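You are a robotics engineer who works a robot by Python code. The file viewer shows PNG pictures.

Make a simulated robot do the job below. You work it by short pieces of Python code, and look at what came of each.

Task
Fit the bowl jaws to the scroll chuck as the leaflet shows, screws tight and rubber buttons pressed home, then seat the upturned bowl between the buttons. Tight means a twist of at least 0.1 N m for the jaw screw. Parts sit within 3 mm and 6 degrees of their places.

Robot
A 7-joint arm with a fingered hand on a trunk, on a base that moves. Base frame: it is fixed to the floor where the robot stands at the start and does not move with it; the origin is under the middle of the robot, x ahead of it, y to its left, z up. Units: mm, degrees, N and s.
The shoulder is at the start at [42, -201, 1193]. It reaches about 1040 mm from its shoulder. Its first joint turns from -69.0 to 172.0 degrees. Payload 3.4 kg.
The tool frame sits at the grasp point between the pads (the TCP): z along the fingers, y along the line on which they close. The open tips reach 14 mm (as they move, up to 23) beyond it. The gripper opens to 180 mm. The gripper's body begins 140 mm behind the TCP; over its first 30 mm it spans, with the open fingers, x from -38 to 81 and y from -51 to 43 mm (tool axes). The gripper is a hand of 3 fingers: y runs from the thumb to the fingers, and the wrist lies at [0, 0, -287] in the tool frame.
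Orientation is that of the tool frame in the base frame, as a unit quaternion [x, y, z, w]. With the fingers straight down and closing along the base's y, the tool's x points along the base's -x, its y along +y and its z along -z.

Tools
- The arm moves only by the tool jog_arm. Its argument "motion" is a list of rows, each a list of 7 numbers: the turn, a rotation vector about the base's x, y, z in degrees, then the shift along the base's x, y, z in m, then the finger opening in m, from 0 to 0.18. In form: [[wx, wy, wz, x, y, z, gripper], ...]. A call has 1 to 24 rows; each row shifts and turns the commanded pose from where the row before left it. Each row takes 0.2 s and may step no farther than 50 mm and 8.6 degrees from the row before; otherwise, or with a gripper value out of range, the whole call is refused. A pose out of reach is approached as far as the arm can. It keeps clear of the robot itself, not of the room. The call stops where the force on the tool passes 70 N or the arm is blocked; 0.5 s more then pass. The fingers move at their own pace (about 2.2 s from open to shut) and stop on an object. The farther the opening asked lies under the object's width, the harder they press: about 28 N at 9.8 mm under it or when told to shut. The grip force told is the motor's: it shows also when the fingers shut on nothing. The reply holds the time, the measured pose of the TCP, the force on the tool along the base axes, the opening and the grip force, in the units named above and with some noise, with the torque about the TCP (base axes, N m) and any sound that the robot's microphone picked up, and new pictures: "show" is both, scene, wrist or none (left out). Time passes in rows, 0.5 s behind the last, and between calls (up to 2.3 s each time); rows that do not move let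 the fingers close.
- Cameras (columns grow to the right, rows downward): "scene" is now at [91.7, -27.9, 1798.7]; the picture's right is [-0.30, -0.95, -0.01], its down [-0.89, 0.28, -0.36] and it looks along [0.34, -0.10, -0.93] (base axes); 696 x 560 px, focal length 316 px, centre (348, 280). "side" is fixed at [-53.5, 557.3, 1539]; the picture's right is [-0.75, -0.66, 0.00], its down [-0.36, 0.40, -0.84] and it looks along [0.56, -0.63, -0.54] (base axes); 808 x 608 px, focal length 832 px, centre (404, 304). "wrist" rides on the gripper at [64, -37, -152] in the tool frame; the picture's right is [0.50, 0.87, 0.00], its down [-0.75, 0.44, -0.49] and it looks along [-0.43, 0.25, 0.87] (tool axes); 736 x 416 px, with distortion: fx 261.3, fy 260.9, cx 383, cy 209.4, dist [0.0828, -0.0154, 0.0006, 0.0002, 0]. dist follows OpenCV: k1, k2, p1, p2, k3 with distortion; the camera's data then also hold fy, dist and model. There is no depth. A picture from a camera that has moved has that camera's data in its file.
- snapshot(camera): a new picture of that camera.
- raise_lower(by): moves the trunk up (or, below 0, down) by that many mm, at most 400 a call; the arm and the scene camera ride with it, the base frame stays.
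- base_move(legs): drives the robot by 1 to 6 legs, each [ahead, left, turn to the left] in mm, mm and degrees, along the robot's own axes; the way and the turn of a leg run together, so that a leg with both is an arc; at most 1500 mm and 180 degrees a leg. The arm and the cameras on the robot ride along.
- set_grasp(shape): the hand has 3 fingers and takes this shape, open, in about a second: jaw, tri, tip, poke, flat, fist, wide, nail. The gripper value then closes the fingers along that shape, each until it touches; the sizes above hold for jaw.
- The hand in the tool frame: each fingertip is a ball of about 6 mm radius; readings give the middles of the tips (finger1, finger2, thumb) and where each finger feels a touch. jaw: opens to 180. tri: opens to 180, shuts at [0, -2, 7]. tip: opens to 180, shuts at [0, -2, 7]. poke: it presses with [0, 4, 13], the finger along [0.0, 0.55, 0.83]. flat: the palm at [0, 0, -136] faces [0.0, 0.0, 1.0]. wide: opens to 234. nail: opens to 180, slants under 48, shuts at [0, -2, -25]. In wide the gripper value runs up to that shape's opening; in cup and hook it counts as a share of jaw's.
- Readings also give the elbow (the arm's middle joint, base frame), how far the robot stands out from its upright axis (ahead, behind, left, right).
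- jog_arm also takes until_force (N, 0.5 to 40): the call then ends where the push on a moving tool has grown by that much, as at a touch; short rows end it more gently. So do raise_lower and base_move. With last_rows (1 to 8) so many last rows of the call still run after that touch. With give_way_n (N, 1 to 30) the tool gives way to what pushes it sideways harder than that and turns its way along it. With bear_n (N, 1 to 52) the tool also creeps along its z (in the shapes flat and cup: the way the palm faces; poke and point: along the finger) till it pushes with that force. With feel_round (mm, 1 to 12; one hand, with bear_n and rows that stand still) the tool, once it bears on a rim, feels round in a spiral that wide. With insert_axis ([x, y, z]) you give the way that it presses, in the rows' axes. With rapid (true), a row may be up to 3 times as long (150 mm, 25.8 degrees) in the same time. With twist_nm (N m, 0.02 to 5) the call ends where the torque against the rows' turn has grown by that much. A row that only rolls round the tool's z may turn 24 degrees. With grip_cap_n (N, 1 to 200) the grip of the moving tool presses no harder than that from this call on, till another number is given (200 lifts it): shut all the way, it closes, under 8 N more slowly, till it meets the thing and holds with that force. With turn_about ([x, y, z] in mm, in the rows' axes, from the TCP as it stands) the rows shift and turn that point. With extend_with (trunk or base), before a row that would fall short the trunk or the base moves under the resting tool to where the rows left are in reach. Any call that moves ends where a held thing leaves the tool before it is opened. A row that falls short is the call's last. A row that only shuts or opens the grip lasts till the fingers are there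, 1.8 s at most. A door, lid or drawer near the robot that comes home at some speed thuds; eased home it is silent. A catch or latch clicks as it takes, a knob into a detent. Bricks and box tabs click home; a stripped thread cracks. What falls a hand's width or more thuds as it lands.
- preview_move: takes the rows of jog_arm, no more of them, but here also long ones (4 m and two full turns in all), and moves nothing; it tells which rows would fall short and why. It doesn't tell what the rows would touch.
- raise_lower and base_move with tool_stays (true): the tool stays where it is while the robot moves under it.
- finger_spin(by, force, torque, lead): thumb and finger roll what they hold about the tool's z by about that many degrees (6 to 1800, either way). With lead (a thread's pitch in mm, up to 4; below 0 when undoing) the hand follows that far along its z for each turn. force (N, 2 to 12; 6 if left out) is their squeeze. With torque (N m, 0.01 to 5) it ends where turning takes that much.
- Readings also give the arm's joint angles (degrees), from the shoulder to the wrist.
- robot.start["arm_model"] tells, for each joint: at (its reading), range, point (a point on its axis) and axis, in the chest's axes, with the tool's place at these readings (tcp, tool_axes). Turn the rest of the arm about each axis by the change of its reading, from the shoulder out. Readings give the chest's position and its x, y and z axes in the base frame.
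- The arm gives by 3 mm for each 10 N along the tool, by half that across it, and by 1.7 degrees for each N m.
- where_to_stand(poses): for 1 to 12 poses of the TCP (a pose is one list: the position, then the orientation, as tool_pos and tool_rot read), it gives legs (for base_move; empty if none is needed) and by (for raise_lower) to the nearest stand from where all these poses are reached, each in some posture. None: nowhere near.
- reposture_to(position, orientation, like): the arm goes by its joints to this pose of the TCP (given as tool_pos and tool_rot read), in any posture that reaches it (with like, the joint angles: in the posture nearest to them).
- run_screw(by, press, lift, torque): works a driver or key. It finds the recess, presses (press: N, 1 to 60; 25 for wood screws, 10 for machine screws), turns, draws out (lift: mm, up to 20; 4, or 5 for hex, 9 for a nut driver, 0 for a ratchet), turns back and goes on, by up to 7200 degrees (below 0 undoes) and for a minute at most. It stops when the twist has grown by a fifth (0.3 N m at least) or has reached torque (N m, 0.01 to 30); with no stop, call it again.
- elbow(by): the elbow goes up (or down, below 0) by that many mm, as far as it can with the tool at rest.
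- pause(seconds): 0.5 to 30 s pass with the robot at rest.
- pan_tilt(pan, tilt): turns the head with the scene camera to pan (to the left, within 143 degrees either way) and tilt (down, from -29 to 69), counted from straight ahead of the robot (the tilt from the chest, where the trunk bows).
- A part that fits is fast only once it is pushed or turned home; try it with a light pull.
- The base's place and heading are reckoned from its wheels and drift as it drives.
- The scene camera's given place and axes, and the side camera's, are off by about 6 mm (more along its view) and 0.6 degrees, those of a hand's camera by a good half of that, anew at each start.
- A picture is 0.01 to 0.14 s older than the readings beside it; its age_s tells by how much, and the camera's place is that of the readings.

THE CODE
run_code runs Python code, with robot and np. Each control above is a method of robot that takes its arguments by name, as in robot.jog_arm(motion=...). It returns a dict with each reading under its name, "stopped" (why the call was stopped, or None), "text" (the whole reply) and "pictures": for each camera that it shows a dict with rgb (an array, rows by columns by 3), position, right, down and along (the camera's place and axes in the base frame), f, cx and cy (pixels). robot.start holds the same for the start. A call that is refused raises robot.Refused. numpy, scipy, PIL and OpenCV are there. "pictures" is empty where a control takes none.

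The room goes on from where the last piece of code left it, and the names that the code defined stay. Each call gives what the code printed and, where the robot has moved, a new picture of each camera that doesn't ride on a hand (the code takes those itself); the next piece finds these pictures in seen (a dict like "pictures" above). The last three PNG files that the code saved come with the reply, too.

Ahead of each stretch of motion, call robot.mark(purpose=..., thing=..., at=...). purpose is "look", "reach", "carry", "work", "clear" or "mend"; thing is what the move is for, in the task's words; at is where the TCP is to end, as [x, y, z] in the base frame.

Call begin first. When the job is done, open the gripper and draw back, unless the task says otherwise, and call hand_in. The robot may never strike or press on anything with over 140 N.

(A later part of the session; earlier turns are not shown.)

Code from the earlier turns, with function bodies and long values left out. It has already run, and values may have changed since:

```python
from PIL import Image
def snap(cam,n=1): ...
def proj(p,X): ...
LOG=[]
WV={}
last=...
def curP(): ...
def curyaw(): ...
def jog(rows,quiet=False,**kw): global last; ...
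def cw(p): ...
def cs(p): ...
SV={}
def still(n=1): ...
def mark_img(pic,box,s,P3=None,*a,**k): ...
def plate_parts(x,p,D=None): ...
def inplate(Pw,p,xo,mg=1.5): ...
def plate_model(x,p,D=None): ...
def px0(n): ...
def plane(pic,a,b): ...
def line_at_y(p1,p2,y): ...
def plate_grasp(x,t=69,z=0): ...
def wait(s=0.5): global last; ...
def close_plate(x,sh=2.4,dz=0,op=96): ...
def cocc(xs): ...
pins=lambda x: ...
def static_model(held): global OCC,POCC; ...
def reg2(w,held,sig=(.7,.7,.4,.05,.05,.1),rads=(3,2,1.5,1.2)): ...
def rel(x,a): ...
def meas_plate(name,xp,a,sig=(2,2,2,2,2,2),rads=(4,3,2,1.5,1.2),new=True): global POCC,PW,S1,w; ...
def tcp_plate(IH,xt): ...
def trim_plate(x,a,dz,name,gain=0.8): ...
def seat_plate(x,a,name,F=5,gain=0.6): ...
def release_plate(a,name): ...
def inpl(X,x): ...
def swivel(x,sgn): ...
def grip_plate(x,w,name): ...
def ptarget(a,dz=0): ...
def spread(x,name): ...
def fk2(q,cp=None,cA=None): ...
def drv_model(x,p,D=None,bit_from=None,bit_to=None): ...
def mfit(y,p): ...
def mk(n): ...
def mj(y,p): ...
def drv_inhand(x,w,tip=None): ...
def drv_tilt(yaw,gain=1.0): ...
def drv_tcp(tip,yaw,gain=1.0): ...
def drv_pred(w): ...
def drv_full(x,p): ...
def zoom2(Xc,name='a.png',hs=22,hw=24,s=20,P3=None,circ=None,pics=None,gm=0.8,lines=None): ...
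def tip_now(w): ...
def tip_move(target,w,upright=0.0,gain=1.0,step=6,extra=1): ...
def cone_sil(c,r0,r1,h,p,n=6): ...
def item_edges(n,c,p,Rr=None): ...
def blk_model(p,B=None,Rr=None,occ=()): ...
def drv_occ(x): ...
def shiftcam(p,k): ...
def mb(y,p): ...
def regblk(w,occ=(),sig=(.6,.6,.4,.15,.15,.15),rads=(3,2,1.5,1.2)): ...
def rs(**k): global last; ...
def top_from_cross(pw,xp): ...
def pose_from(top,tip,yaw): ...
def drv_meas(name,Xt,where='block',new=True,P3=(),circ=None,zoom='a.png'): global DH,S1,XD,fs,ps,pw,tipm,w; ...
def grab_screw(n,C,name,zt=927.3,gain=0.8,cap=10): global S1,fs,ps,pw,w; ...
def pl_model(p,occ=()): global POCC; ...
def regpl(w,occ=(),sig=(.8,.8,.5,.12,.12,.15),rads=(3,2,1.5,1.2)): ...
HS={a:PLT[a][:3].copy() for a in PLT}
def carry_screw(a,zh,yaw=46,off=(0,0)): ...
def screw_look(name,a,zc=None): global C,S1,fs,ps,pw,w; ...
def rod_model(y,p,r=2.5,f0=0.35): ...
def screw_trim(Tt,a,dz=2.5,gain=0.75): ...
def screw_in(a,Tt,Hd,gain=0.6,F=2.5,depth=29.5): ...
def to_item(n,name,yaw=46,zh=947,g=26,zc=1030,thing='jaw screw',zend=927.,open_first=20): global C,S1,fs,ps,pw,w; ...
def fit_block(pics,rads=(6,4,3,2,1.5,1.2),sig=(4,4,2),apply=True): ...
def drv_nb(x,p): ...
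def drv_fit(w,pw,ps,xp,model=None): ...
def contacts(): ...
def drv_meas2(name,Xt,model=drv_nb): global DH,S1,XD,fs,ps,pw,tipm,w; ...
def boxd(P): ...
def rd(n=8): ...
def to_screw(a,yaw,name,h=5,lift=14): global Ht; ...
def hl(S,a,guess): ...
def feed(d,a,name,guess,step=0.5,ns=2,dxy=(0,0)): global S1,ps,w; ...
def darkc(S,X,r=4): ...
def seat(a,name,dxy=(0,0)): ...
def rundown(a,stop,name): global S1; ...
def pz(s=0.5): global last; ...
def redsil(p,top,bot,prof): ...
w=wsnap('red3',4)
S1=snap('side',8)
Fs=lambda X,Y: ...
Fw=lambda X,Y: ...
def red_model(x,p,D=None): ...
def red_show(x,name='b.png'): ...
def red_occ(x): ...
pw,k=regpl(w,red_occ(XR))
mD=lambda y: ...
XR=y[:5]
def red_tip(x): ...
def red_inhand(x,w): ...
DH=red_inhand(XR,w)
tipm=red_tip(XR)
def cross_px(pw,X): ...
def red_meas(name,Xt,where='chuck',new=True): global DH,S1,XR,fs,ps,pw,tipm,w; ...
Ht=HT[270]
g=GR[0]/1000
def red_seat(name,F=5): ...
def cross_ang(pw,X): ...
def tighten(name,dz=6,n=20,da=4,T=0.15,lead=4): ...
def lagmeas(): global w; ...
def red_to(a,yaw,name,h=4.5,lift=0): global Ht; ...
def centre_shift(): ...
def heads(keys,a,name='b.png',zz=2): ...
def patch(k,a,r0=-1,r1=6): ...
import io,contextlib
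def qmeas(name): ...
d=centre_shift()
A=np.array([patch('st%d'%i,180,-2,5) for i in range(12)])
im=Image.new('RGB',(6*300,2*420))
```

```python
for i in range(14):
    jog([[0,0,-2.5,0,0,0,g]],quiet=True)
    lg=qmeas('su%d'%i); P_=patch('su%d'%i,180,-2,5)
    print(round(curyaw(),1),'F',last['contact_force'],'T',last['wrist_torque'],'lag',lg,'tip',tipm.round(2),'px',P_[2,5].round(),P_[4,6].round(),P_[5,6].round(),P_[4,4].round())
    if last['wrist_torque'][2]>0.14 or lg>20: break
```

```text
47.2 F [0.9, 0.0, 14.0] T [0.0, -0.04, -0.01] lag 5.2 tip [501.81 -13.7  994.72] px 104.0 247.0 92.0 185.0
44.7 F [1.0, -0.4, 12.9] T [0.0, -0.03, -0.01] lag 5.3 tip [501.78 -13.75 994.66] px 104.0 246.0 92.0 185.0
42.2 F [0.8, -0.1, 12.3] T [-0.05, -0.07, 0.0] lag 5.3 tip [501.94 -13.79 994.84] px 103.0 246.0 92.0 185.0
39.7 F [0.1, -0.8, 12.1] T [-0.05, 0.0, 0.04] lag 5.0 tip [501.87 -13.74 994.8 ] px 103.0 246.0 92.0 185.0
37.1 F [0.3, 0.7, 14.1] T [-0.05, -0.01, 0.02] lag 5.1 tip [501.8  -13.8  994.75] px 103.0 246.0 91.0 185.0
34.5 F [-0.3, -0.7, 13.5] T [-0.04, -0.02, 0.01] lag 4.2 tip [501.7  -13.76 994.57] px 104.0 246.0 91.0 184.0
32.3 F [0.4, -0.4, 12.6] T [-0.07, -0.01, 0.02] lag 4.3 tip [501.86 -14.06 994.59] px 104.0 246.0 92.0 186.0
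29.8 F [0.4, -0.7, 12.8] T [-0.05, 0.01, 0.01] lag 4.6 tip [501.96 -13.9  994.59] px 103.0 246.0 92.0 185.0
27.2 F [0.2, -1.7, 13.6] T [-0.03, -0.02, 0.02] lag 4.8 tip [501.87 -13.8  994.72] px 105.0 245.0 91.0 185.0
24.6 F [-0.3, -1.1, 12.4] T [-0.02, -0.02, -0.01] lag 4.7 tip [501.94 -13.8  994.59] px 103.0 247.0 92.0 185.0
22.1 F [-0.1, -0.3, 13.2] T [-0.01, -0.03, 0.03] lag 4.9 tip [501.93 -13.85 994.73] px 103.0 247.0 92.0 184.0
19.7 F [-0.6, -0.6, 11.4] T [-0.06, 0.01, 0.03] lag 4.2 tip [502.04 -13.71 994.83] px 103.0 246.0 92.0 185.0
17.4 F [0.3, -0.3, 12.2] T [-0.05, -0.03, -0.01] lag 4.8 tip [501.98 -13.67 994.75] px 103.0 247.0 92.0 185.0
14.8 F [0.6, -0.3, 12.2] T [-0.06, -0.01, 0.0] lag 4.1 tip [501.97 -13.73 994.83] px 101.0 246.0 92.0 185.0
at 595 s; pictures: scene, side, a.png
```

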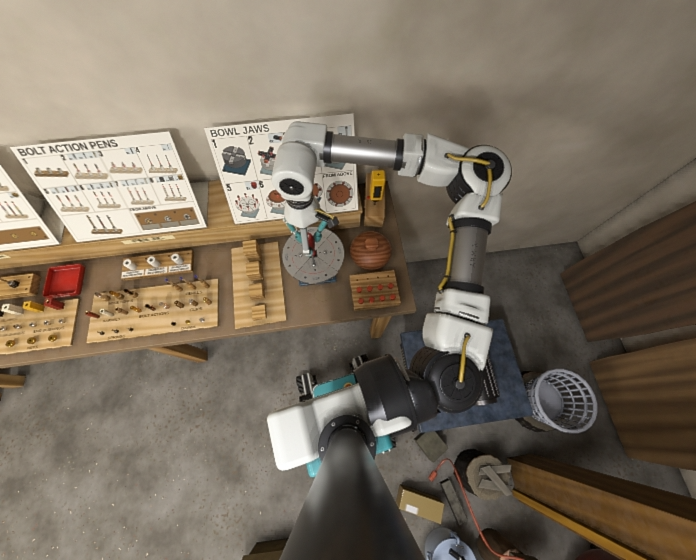

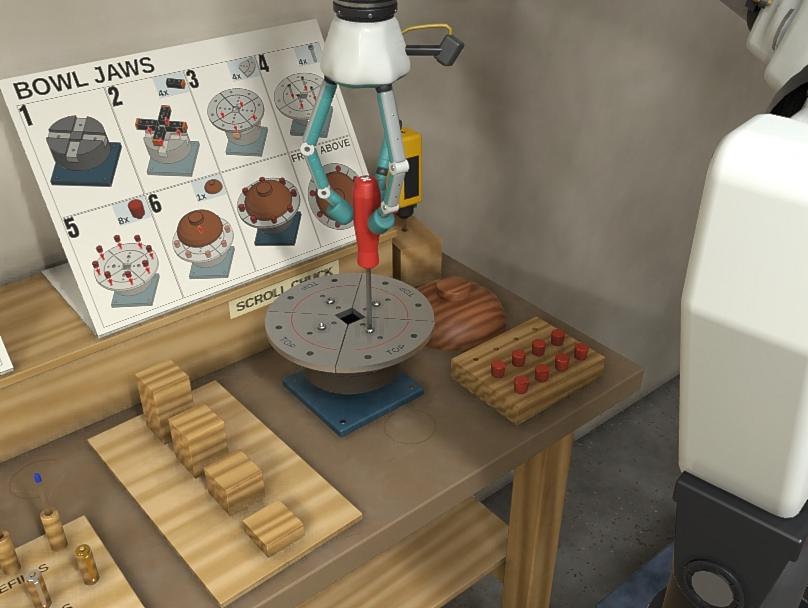

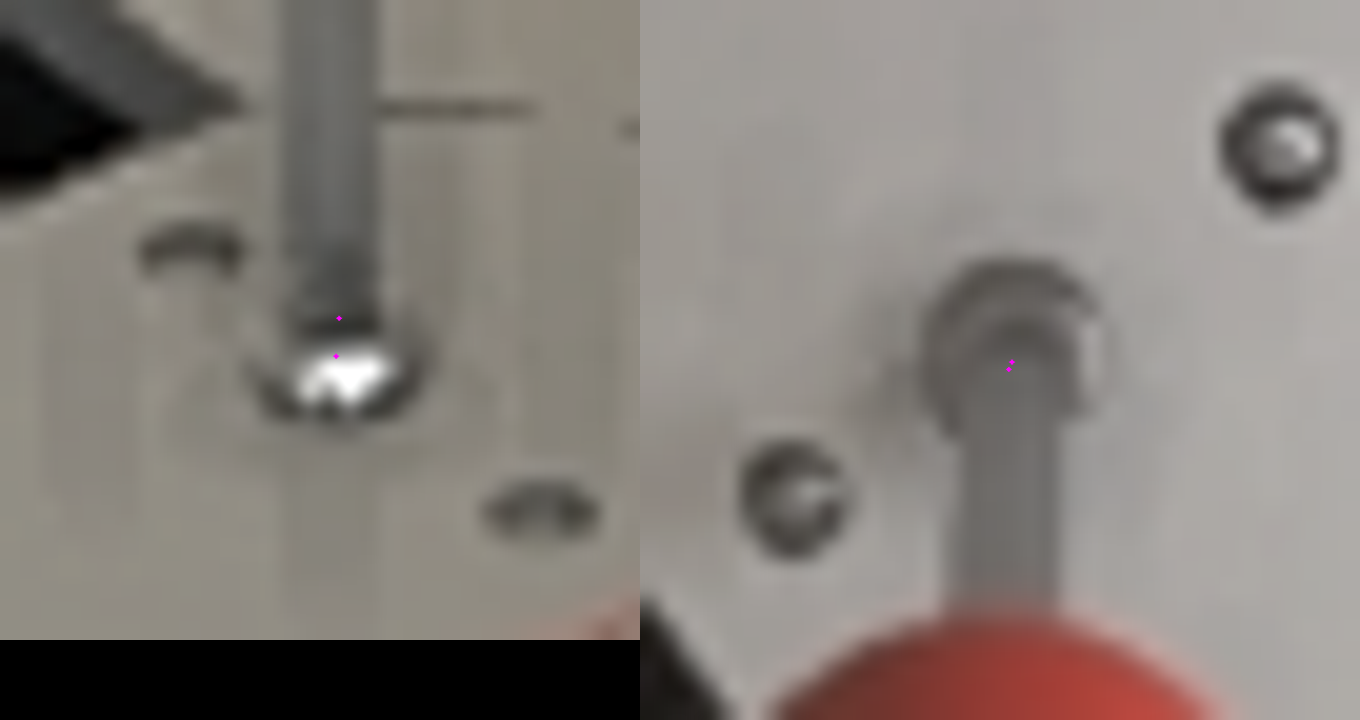

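```python
robot.mark(purpose='work',thing='draw the driver out of the near jaw screw to turn back',at=[float(v) for v in curP()+[0,0,12]])
jog([[0,0,0,0,0,0.0047,g]]*3+[[0,0,4,0,0,0.003,g]]+[[0,0,8,0,0,0.001,g]]+[[0,0,23,0,0,0,g]]*6+still(1),quiet=True)
red_meas('r180i',Ht)
heads(('red3','r180a','r180f','r180g','r180i'),180)
for k in ('r180a','r180f','r180g','r180i'): print(k); print(patch(k,180,-5,3).round(0).astype(int))
```

```text
red [ 503.51  -14.58 1195.31    0.07    0.92] score 95 in hand [  2.8    1.3  158.11] [  1.92   0.46 -32.19] 
tip [ 500.46  -14.35 1005.04] tip-target [-1.44 -0.35  7.64]
r180a
[[ 45  95 103 111  99 100 106 109 118 117 119 117]
 [ 76 110 109 104 105 127  98 111 115 116 118 118]
 [104 103 101  99 167 255 108  93 105 116 112 111]
 [108 101  93  62 124 255 108  91  99  98 112 116]
 [115  93  88  82 105 255 109  73  92  84 100 122]
 [109  83  78  85  97 142 126 151 102  77  87 117]
 [107  71  61  90 170 255 255 255 131  55  83 110]
 [110  81  46  48 111 194 129 106  52  53 104 110]]
r180f
[[ 49 102 108 108 108 111 118 106 106 119 118 118]
 [ 79 106 113 108 108 105 111 109 108 119 119 118]
 [117 106 109  98  94  76 117 110 107 109 112 111]
 [120 107  94  79  93 100 119 102  97  93 113 114]
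 [119  94  86  71  59  66  84  85  98  83 104 118]
 [120  83  70  89  86 115 121 147  96  72  87 113]
 [112  72  58  83 153 255 255 255 128  52  83 111]
 [112  83  40  75 188 202 181 118  49  50 103 110]]
r180g
[[ 46  93  99 106  85  76 109 108 109 103 102 119]
 [ 74  92  99 107 108 103 106 107 109 109 110 117]
 [112 101 104 100  99  77 107  98  97 102 101 111]
 [107 102  97  77  91  97 107 101  91  89 109 114]
 [113  96  90  69  55  62  77  84  92  80 104 118]
 [118  82  70  89  87 115 118 142  93  71  87 112]
 [112  72  56  83 153 255 255 255 128  52  83 109]
 [114  89  41  75 189 203 181 118  50  50 102 110]]
r180i
[[ 50  95 109 108 106 103 105 107 110 112 110 109]
 [ 74 115 108 103 104 133  98 105 112 121 109 108]
 [116 115 112 100 132 255 110  93 105 116 112 111]
 [118 113 104  85  95 130  71  90  86  95 116 116]
 [122  97  95  86  54  63  67  75  72  80 106 122]
 [125  86  82  98  91 115 120 141  90  72  86 115]
 [114  69  61  87 155 255 255 255 127  53  81 109]
 [115  85  40  73 172 134 193 122  50  52 105 112]]
at 598 s; pictures: scene, side, a.png, b.png
```

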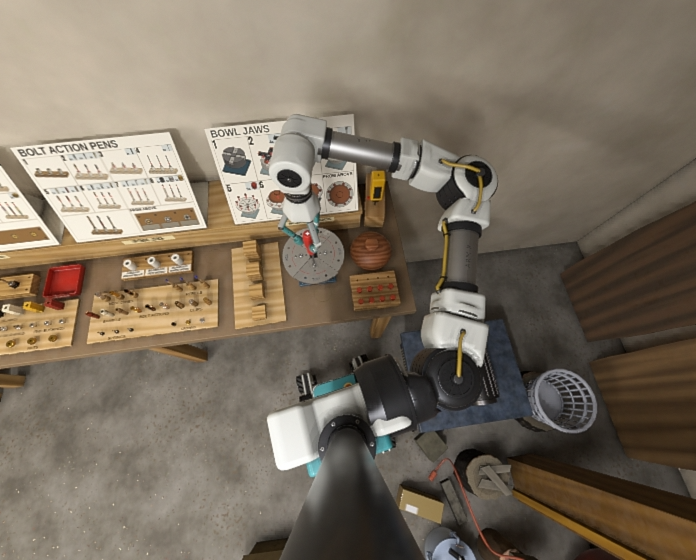

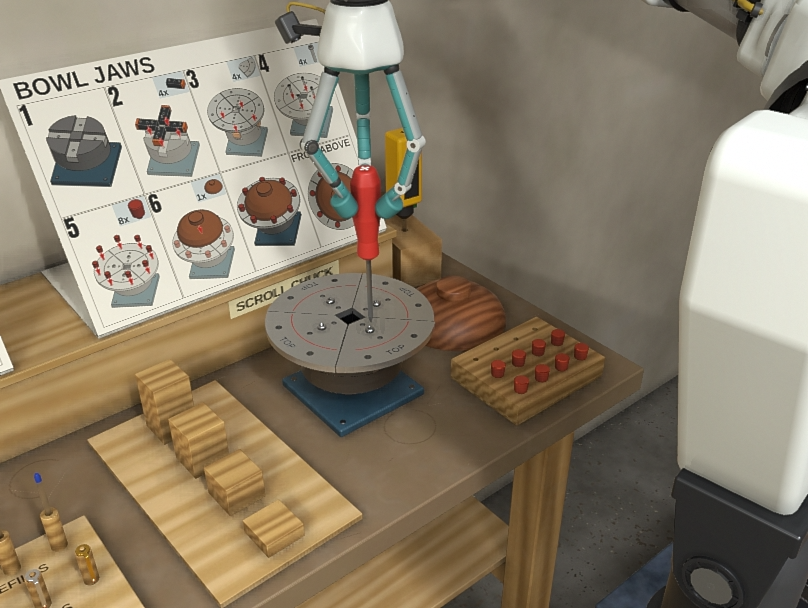

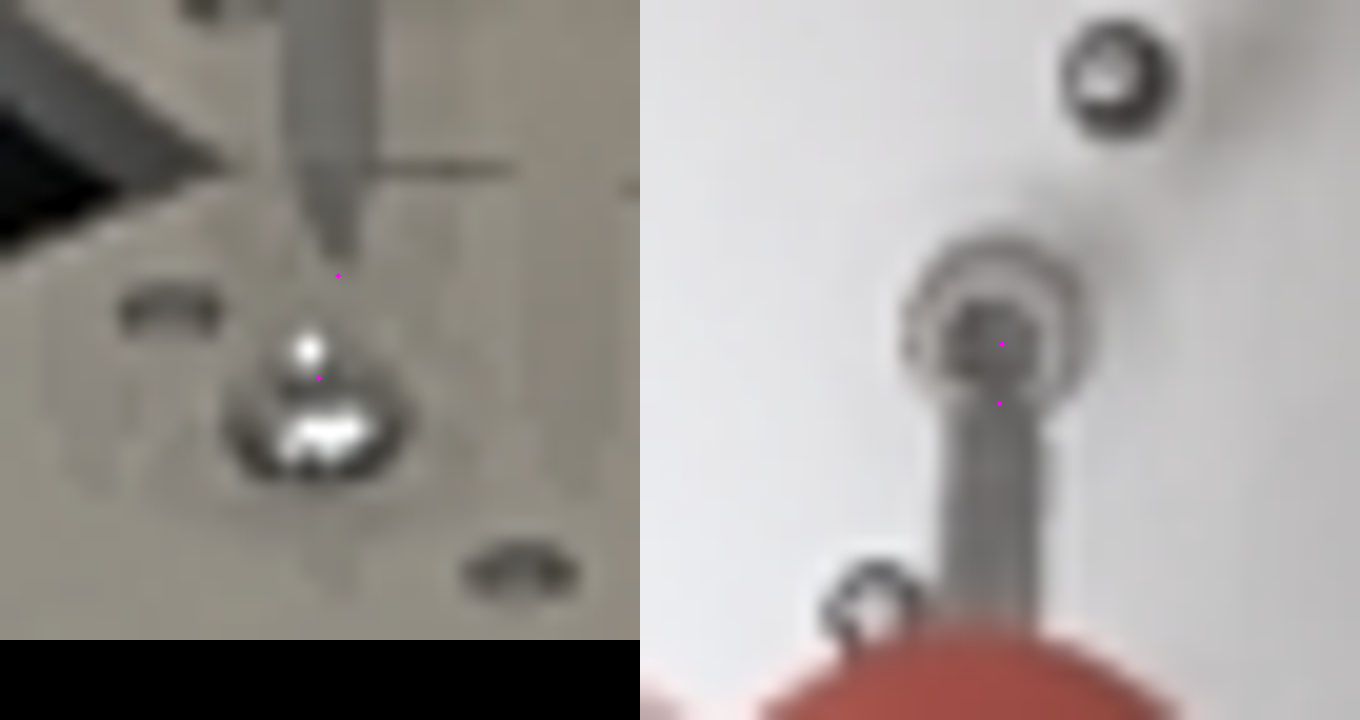

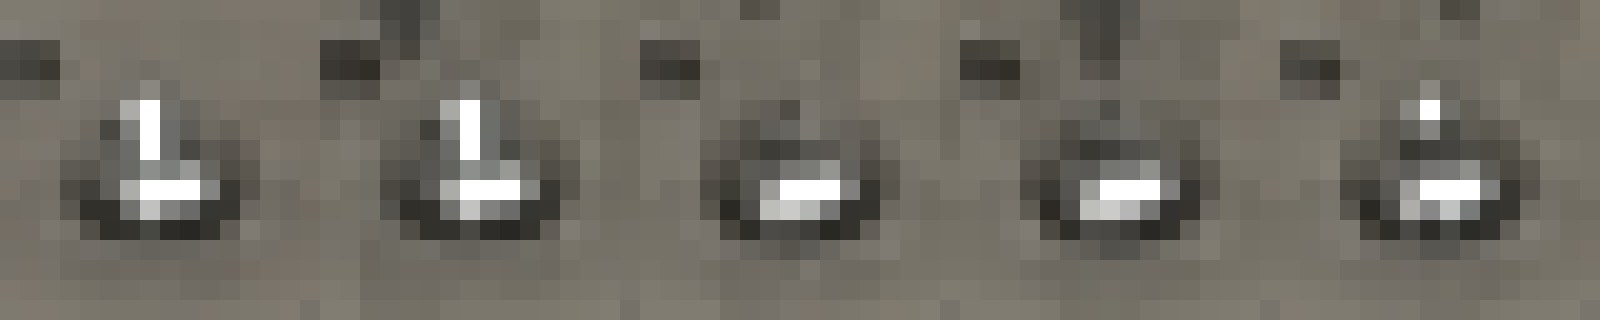

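```python
Sl=SV['red1'] if 'red1' in SV else SV['ret1']
a=Sl['rgb']; Image.fromarray(a[35:215,20:345]).resize((1950,1080),Image.LANCZOS).save('a.png')
Image.fromarray(a[255:440,250:450]).resize((1200,1110),Image.LANCZOS).save('b.png')
print(list(SV.keys())[:60]); print(list(WV.keys())[:80])
```

```text
['n1', 'n2', 'n3', 'n4', 'n5', 'r2', 'r3', 'r4', 'f2', 'f3', 'f4', 'f5', 'f6', 'f7', 'l2', 'l3', 'l4', 'l5', 'l6', 'a5', 'a6', 'a7', 'a8', 'b2', 'b3', 'b4', 'b5', 'c5', 'c6', 'c7', 'c8', 'pD1', 'pD2', 'pD3', 'pD4', 'e0', 'e1', 'e2', 'e3', 'e4', 'e5', 'e6', 'e7', 'e8', 'e9', 'e10', 'e11', 'e12', 'e13', 'e14', 'e15', 'g0', 'g1', 'g2', 'g3', 'g4', 'g5', 'g6', 'g8', 'g9']
['w1', 'w2', 'w3', 'w4', 'w5', 'w6', 'n1', 'n2', 'n3', 'n4', 'n5', 'r0', 'r1', 'r2', 'r3', 'r4', 'f0', 'f1', 'f2', 'f3', 'f4', 'f5', 'f6', 'f7', 'l0', 'l1', 'l2', 'l3', 'l4', 'l5', 'l6', 'a0', 'a1', 'a2', 'a3', 'a4', 'a5', 'a6', 'a7', 'a8', 'b0', 'b1', 'b2', 'b3', 'b4', 'b5', 'c0', 'c1', 'c2', 'c3', 'c4a', 'c4', 'c5', 'c6', 'c7', 'c8', 'd0', 'd1', 'd2', 'd3', 'd4a', 'd4', 'pD1', 'pD2', 'pD3', 'pD4', 'e0', 'e1', 'e2', 'e3', 'e4', 'e5', 'e6', 'e6b', 'e7', 'e8', 'e9', 'e10', 'e11', 'e12']
at 598 s; pictures: a.png, b.png
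```

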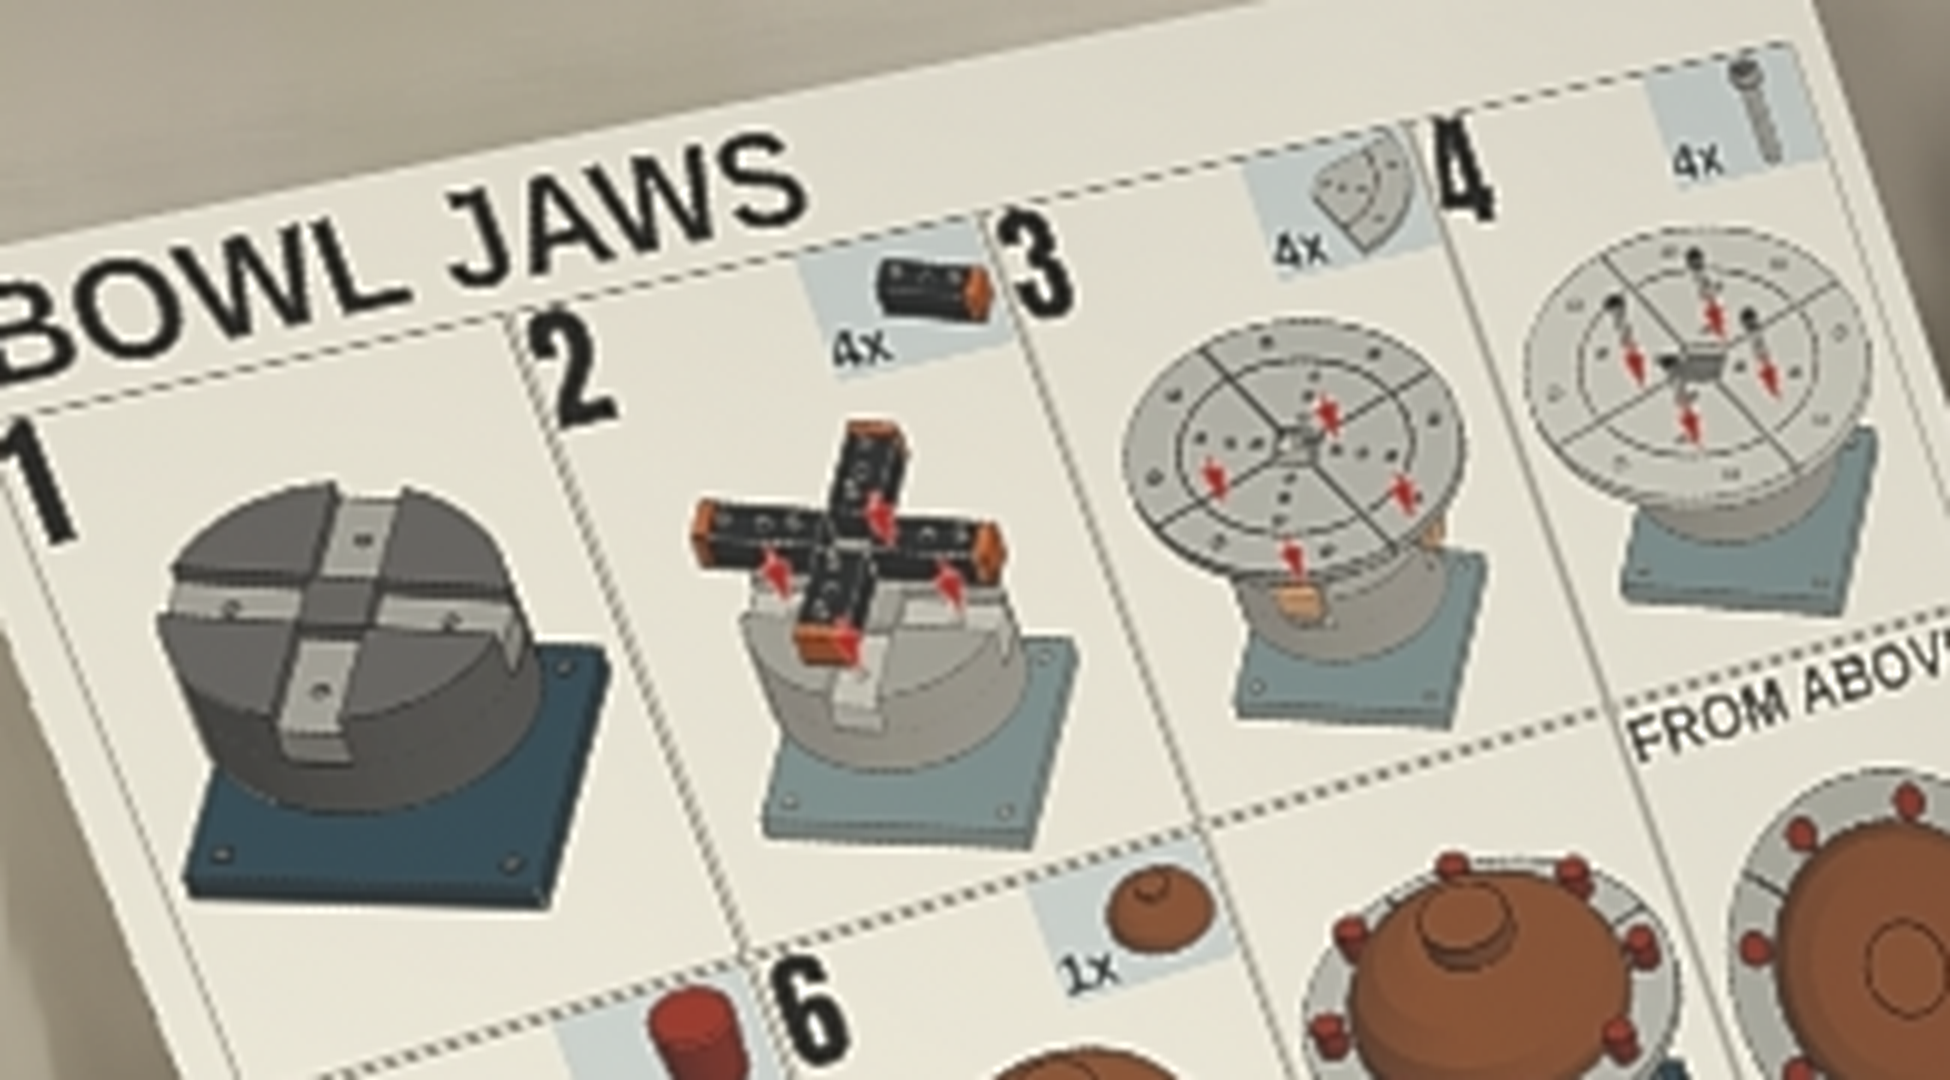

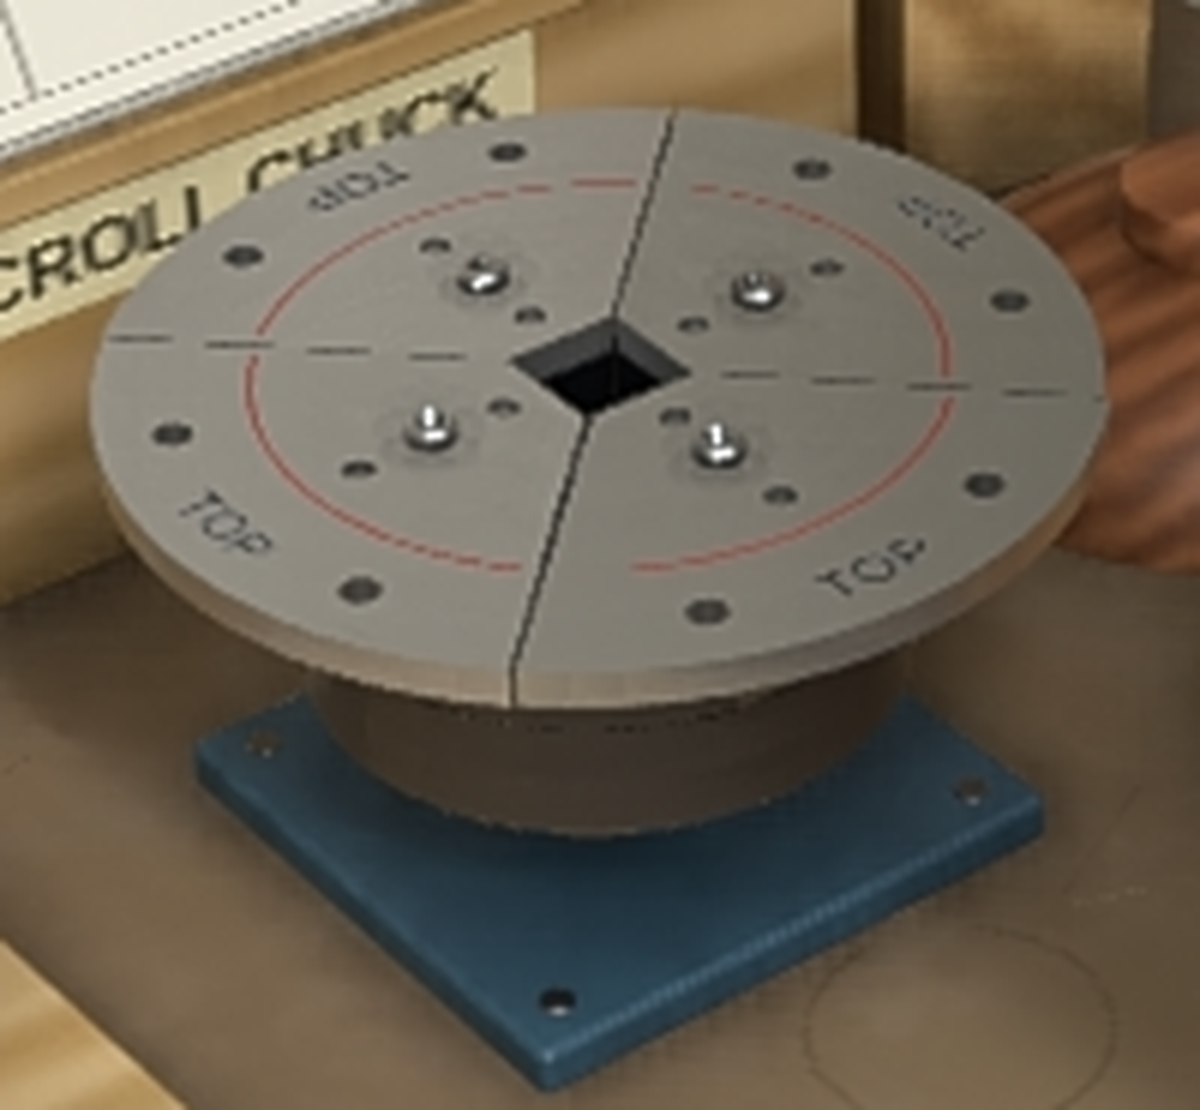

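```python
robot.mark(purpose='work',thing='tighten the near jaw screw',at=[float(v) for v in curP()+[1.4,0.3,-10]])
jog(tip_move(Ht+[0,0,5],w,upright=0.8,gain=0.9,step=3,extra=0),quiet=True)
r=rs(by=360,press=12,lift=4,torque=0.16)
red_meas('r180j',Ht); print(curyaw(),hl(S1,180,0))
heads(('r180a','r180f','r180i','r180j'),180)
```

```text
clock: 599.0
tool_pos: [499.8, -13.4, 1159.5]
tool_rot: [0.991, -0.135, -0.002, -0.001]
contact_force: [-0.4, -0.1, -0.1]
wrist_torque: [-0.04, 0.0, -0.01]
opening: 26.9
finger_force: 13.5
shape: jaw
fingertips: [[15.9, 8.7, 6.4], [-13.7, 8.3, 6.1], [0.3, -16.7, 5.7]]
touch: [[12.8, 6.7, 6.3], [-11.9, 5.7, 6.5], [0.2, -13.2, 6.1]]
joint angles: [99.3, 32.6, -83.7, 99.6, -80.5, 99.6, -6.3]
elbow: [396.9, -350.9, 1384.5]
trunk travel left (down, up): [-433.0, 110.0]
robot x, y, heading: [39.4, 33.9, -0.1]
stands out: [571.0, 287.0, 267.0, 458.0]
chest position: [47.4, 29.8, 1326.9]
chest axes: [[1.0, 0.0003, -0.01], [-0.0003, 1.0, 0.0034], [0.01, -0.0034, 0.9999]]
head pan, tilt: [-17.4, 68.8]
turned: 0.0
stopped: fingers can't tell where a hand driver's tip is: roll it with them, or take a power driver
red [ 501.37  -14.17 1192.56   -0.05    0.1 ] score 95 in hand [  1.95   0.72 157.46] [  1.43   0.19 -32.83] 
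tip [ 501.03  -14.34 1002.26] tip-target [-0.87 -0.34  4.86]
164.48532322896793 -0.2
at 599 s; pictures: scene, side, a.png, b.png
```

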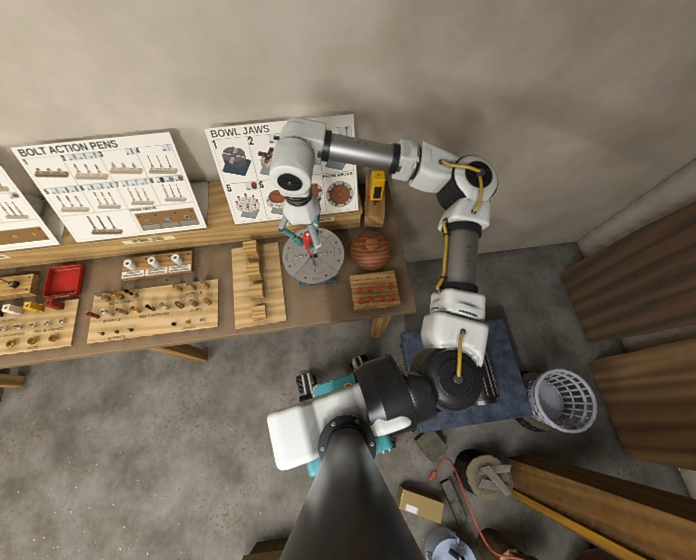

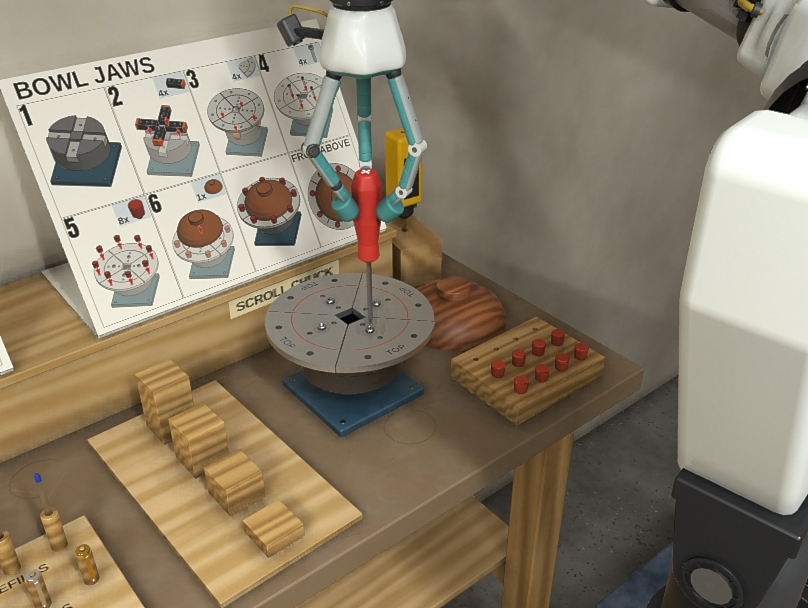

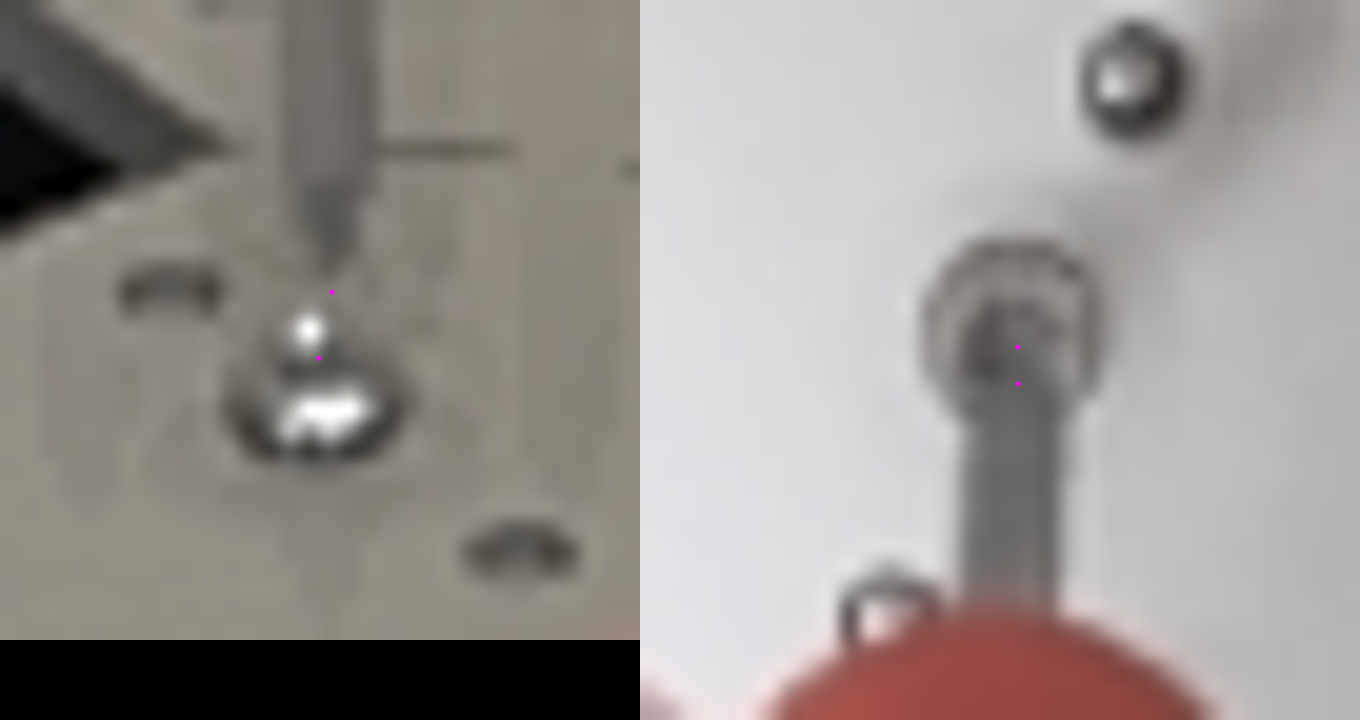

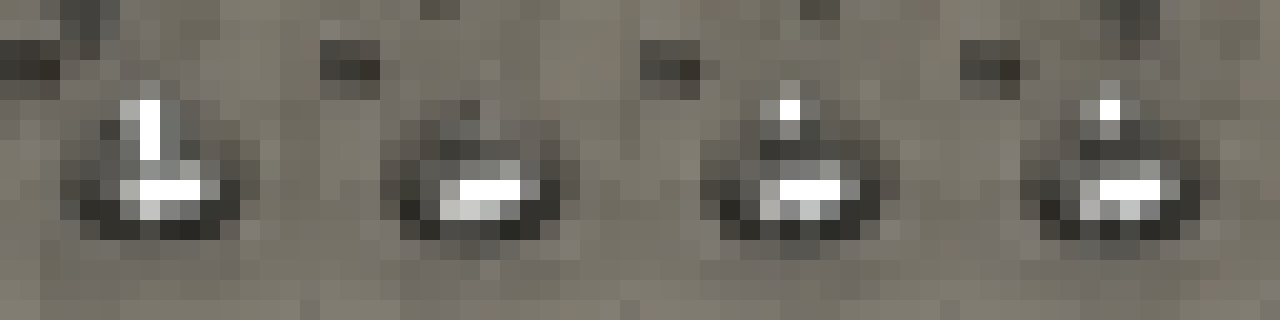

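```python
sc_=snap('scene',10)
Image.fromarray(sc_['rgb'][100:390,0:430]).resize((1720,1160),Image.LANCZOS).save('a.png')
im=Image.new('RGB',(1800,900))
for i,(k,X) in enumerate((('t270a',[533.8,-61.3,1010]),('ret1',[689.8,-289.4,961]),('s180a',[499,-13.8,1007]),('red3',[535,-61,1014]),('r270d',[537,-60,1004.5]),('r180i',[500.5,-14.3,1005]))):
    S=SV[k]; uv=proj(cs(S),np.array(X,float)); u0,v0=int(uv[0]),int(uv[1]); a=S['rgb'][v0-14:v0+10,u0-4:u0+4+0]
    a=S['rgb'][v0-18:v0+12,u0-5:u0+5]; a=(np.clip(a/150.,0,1)*255).astype(np.uint8)
    im.paste(Image.fromarray(a).resize((300,900),Image.BICUBIC),(300*i,0))
im.save('b.png')
```

```text
at 599 s; pictures: a.png, b.png
```

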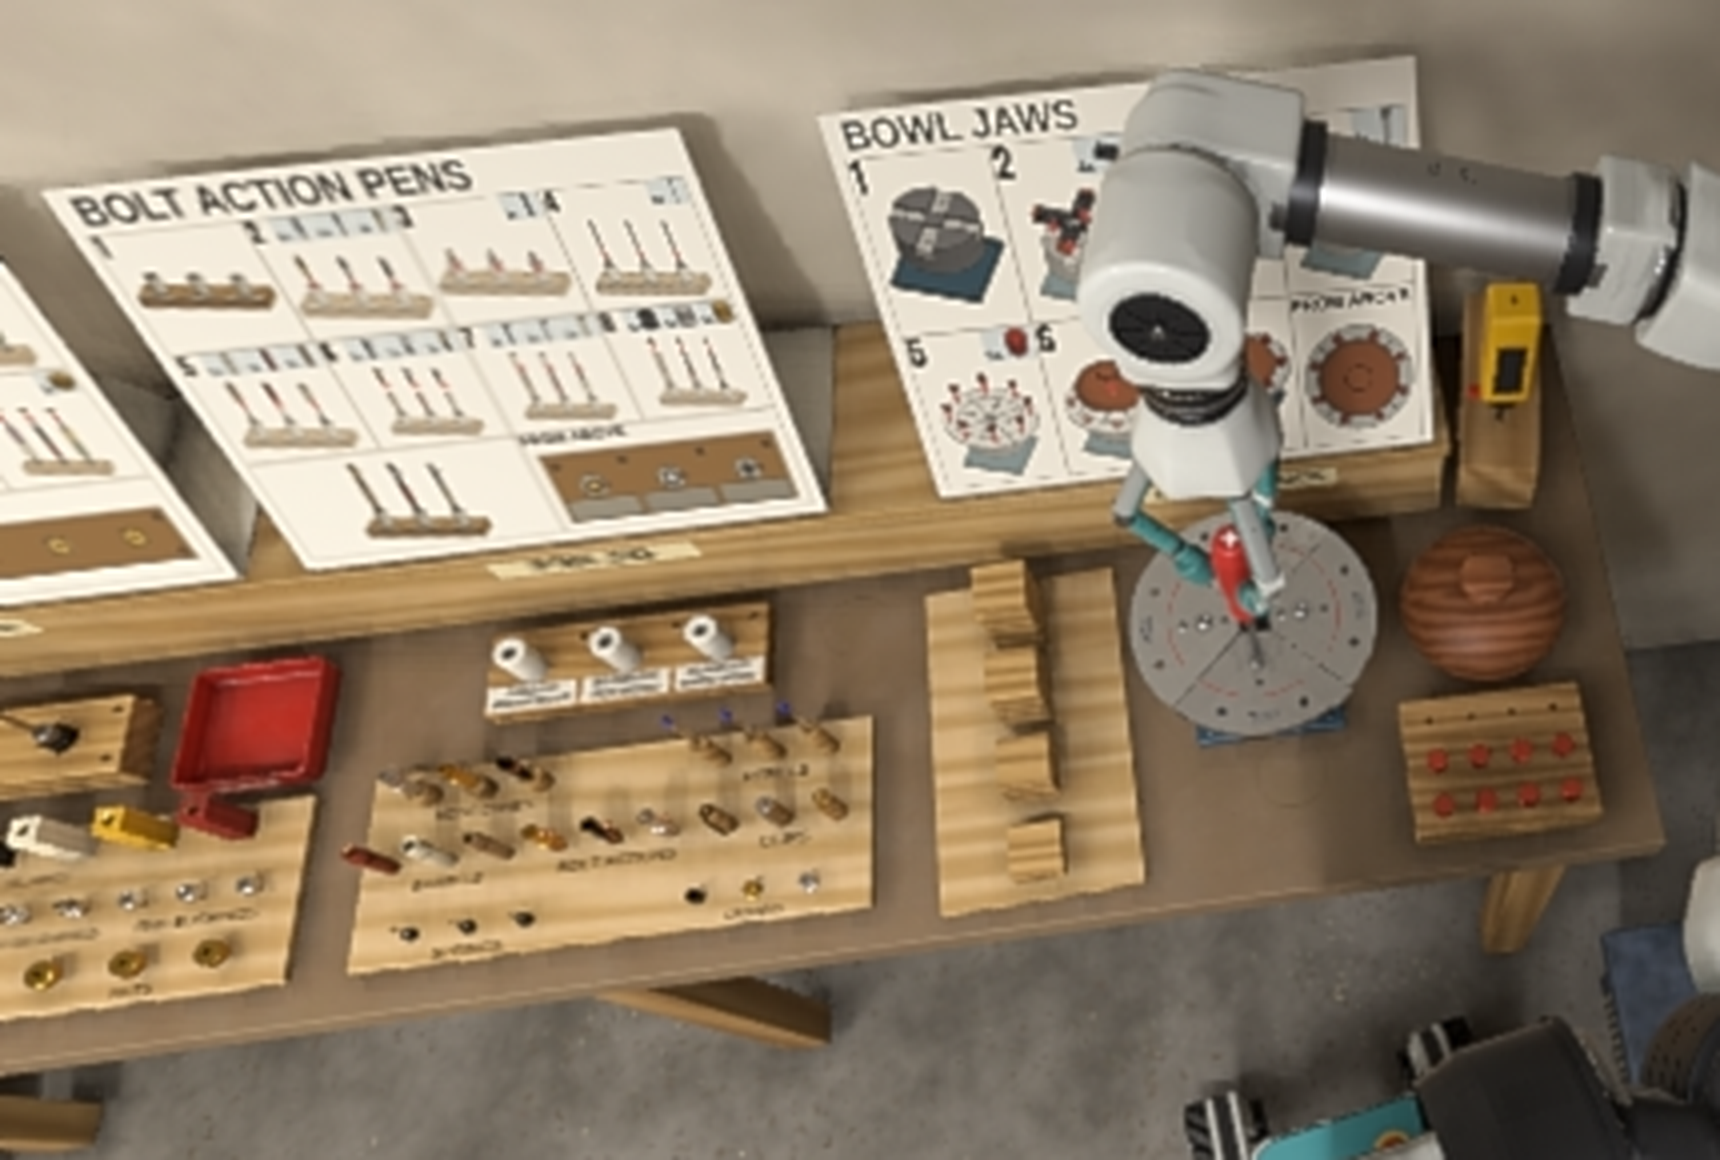

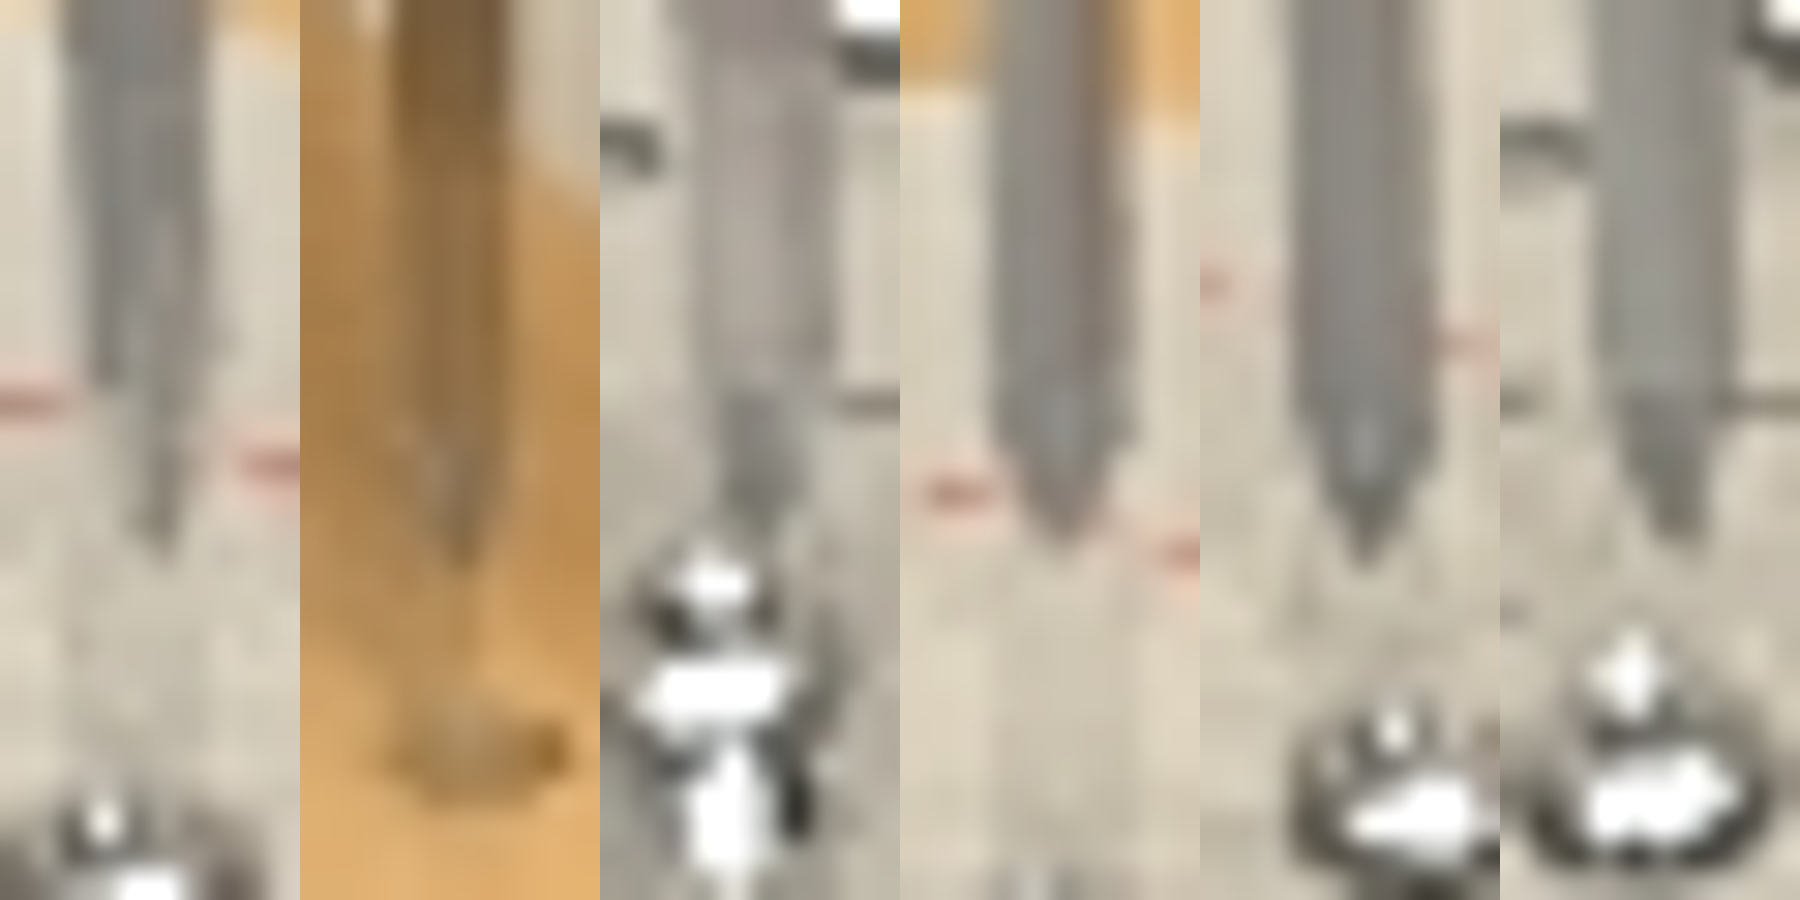

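```python
im=Image.new('RGB',(1800,800))
L_=(('s180a',180,13),('s180b',180,12),('s180c',180,7),('s180d',180,5),('s180e',180,2),('s0a',0,12),('s0b',0,7),('s0c',0,1.5),('s0d',0,1.5))
for i,(k,a,zz) in enumerate(L_):
    S=SV[k]; uv=proj(cs(S),np.array(HS[a])+[0,0,zz]); u0,v0=int(uv[0]),int(uv[1])
    A=S['rgb'][v0-12:v0+8,u0-5:u0+5]; A=(np.clip(A/140.,0,1)*255).astype(np.uint8)
    im.paste(Image.fromarray(A).resize((200,400),Image.BICUBIC),(200*i,0))
    p=cw(WV[k]); uv=proj(p,np.array(HS[a])+[0,0,zz]); u0,v0=int(uv[0]),int(uv[1])
    im.paste(Image.fromarray(p['rgb'][v0-10:v0+10,u0-5:u0+5]).resize((200,400),Image.BICUBIC),(200*i,400))
im.save('b.png')
for l in LOG:
    if 'turned' in l: print(l['clock'],l['tool_pos'],l['contact_force'],l['wrist_torque'],l['turned'],l['stopped'])
```

```text
241.9 [444.6, -147.7, 1100.0] [0.5, -0.2, -3.2] [0.0, -0.01, -0.03] 0.0 nothing hangs on the bit
396.5 [547.5, -59.0, 1125.0] [1.2, 2.1, -4.4] [0.05, -0.29, -0.02] 0.0 it turns freely and follows no thread
599.0 [499.8, -13.4, 1159.5] [-0.4, -0.1, -0.1] [-0.04, 0.0, -0.01] 0.0 fingers can't tell where a hand driver's tip is: roll it with them, or take a power driver
at 599 s; pictures: b.png
```

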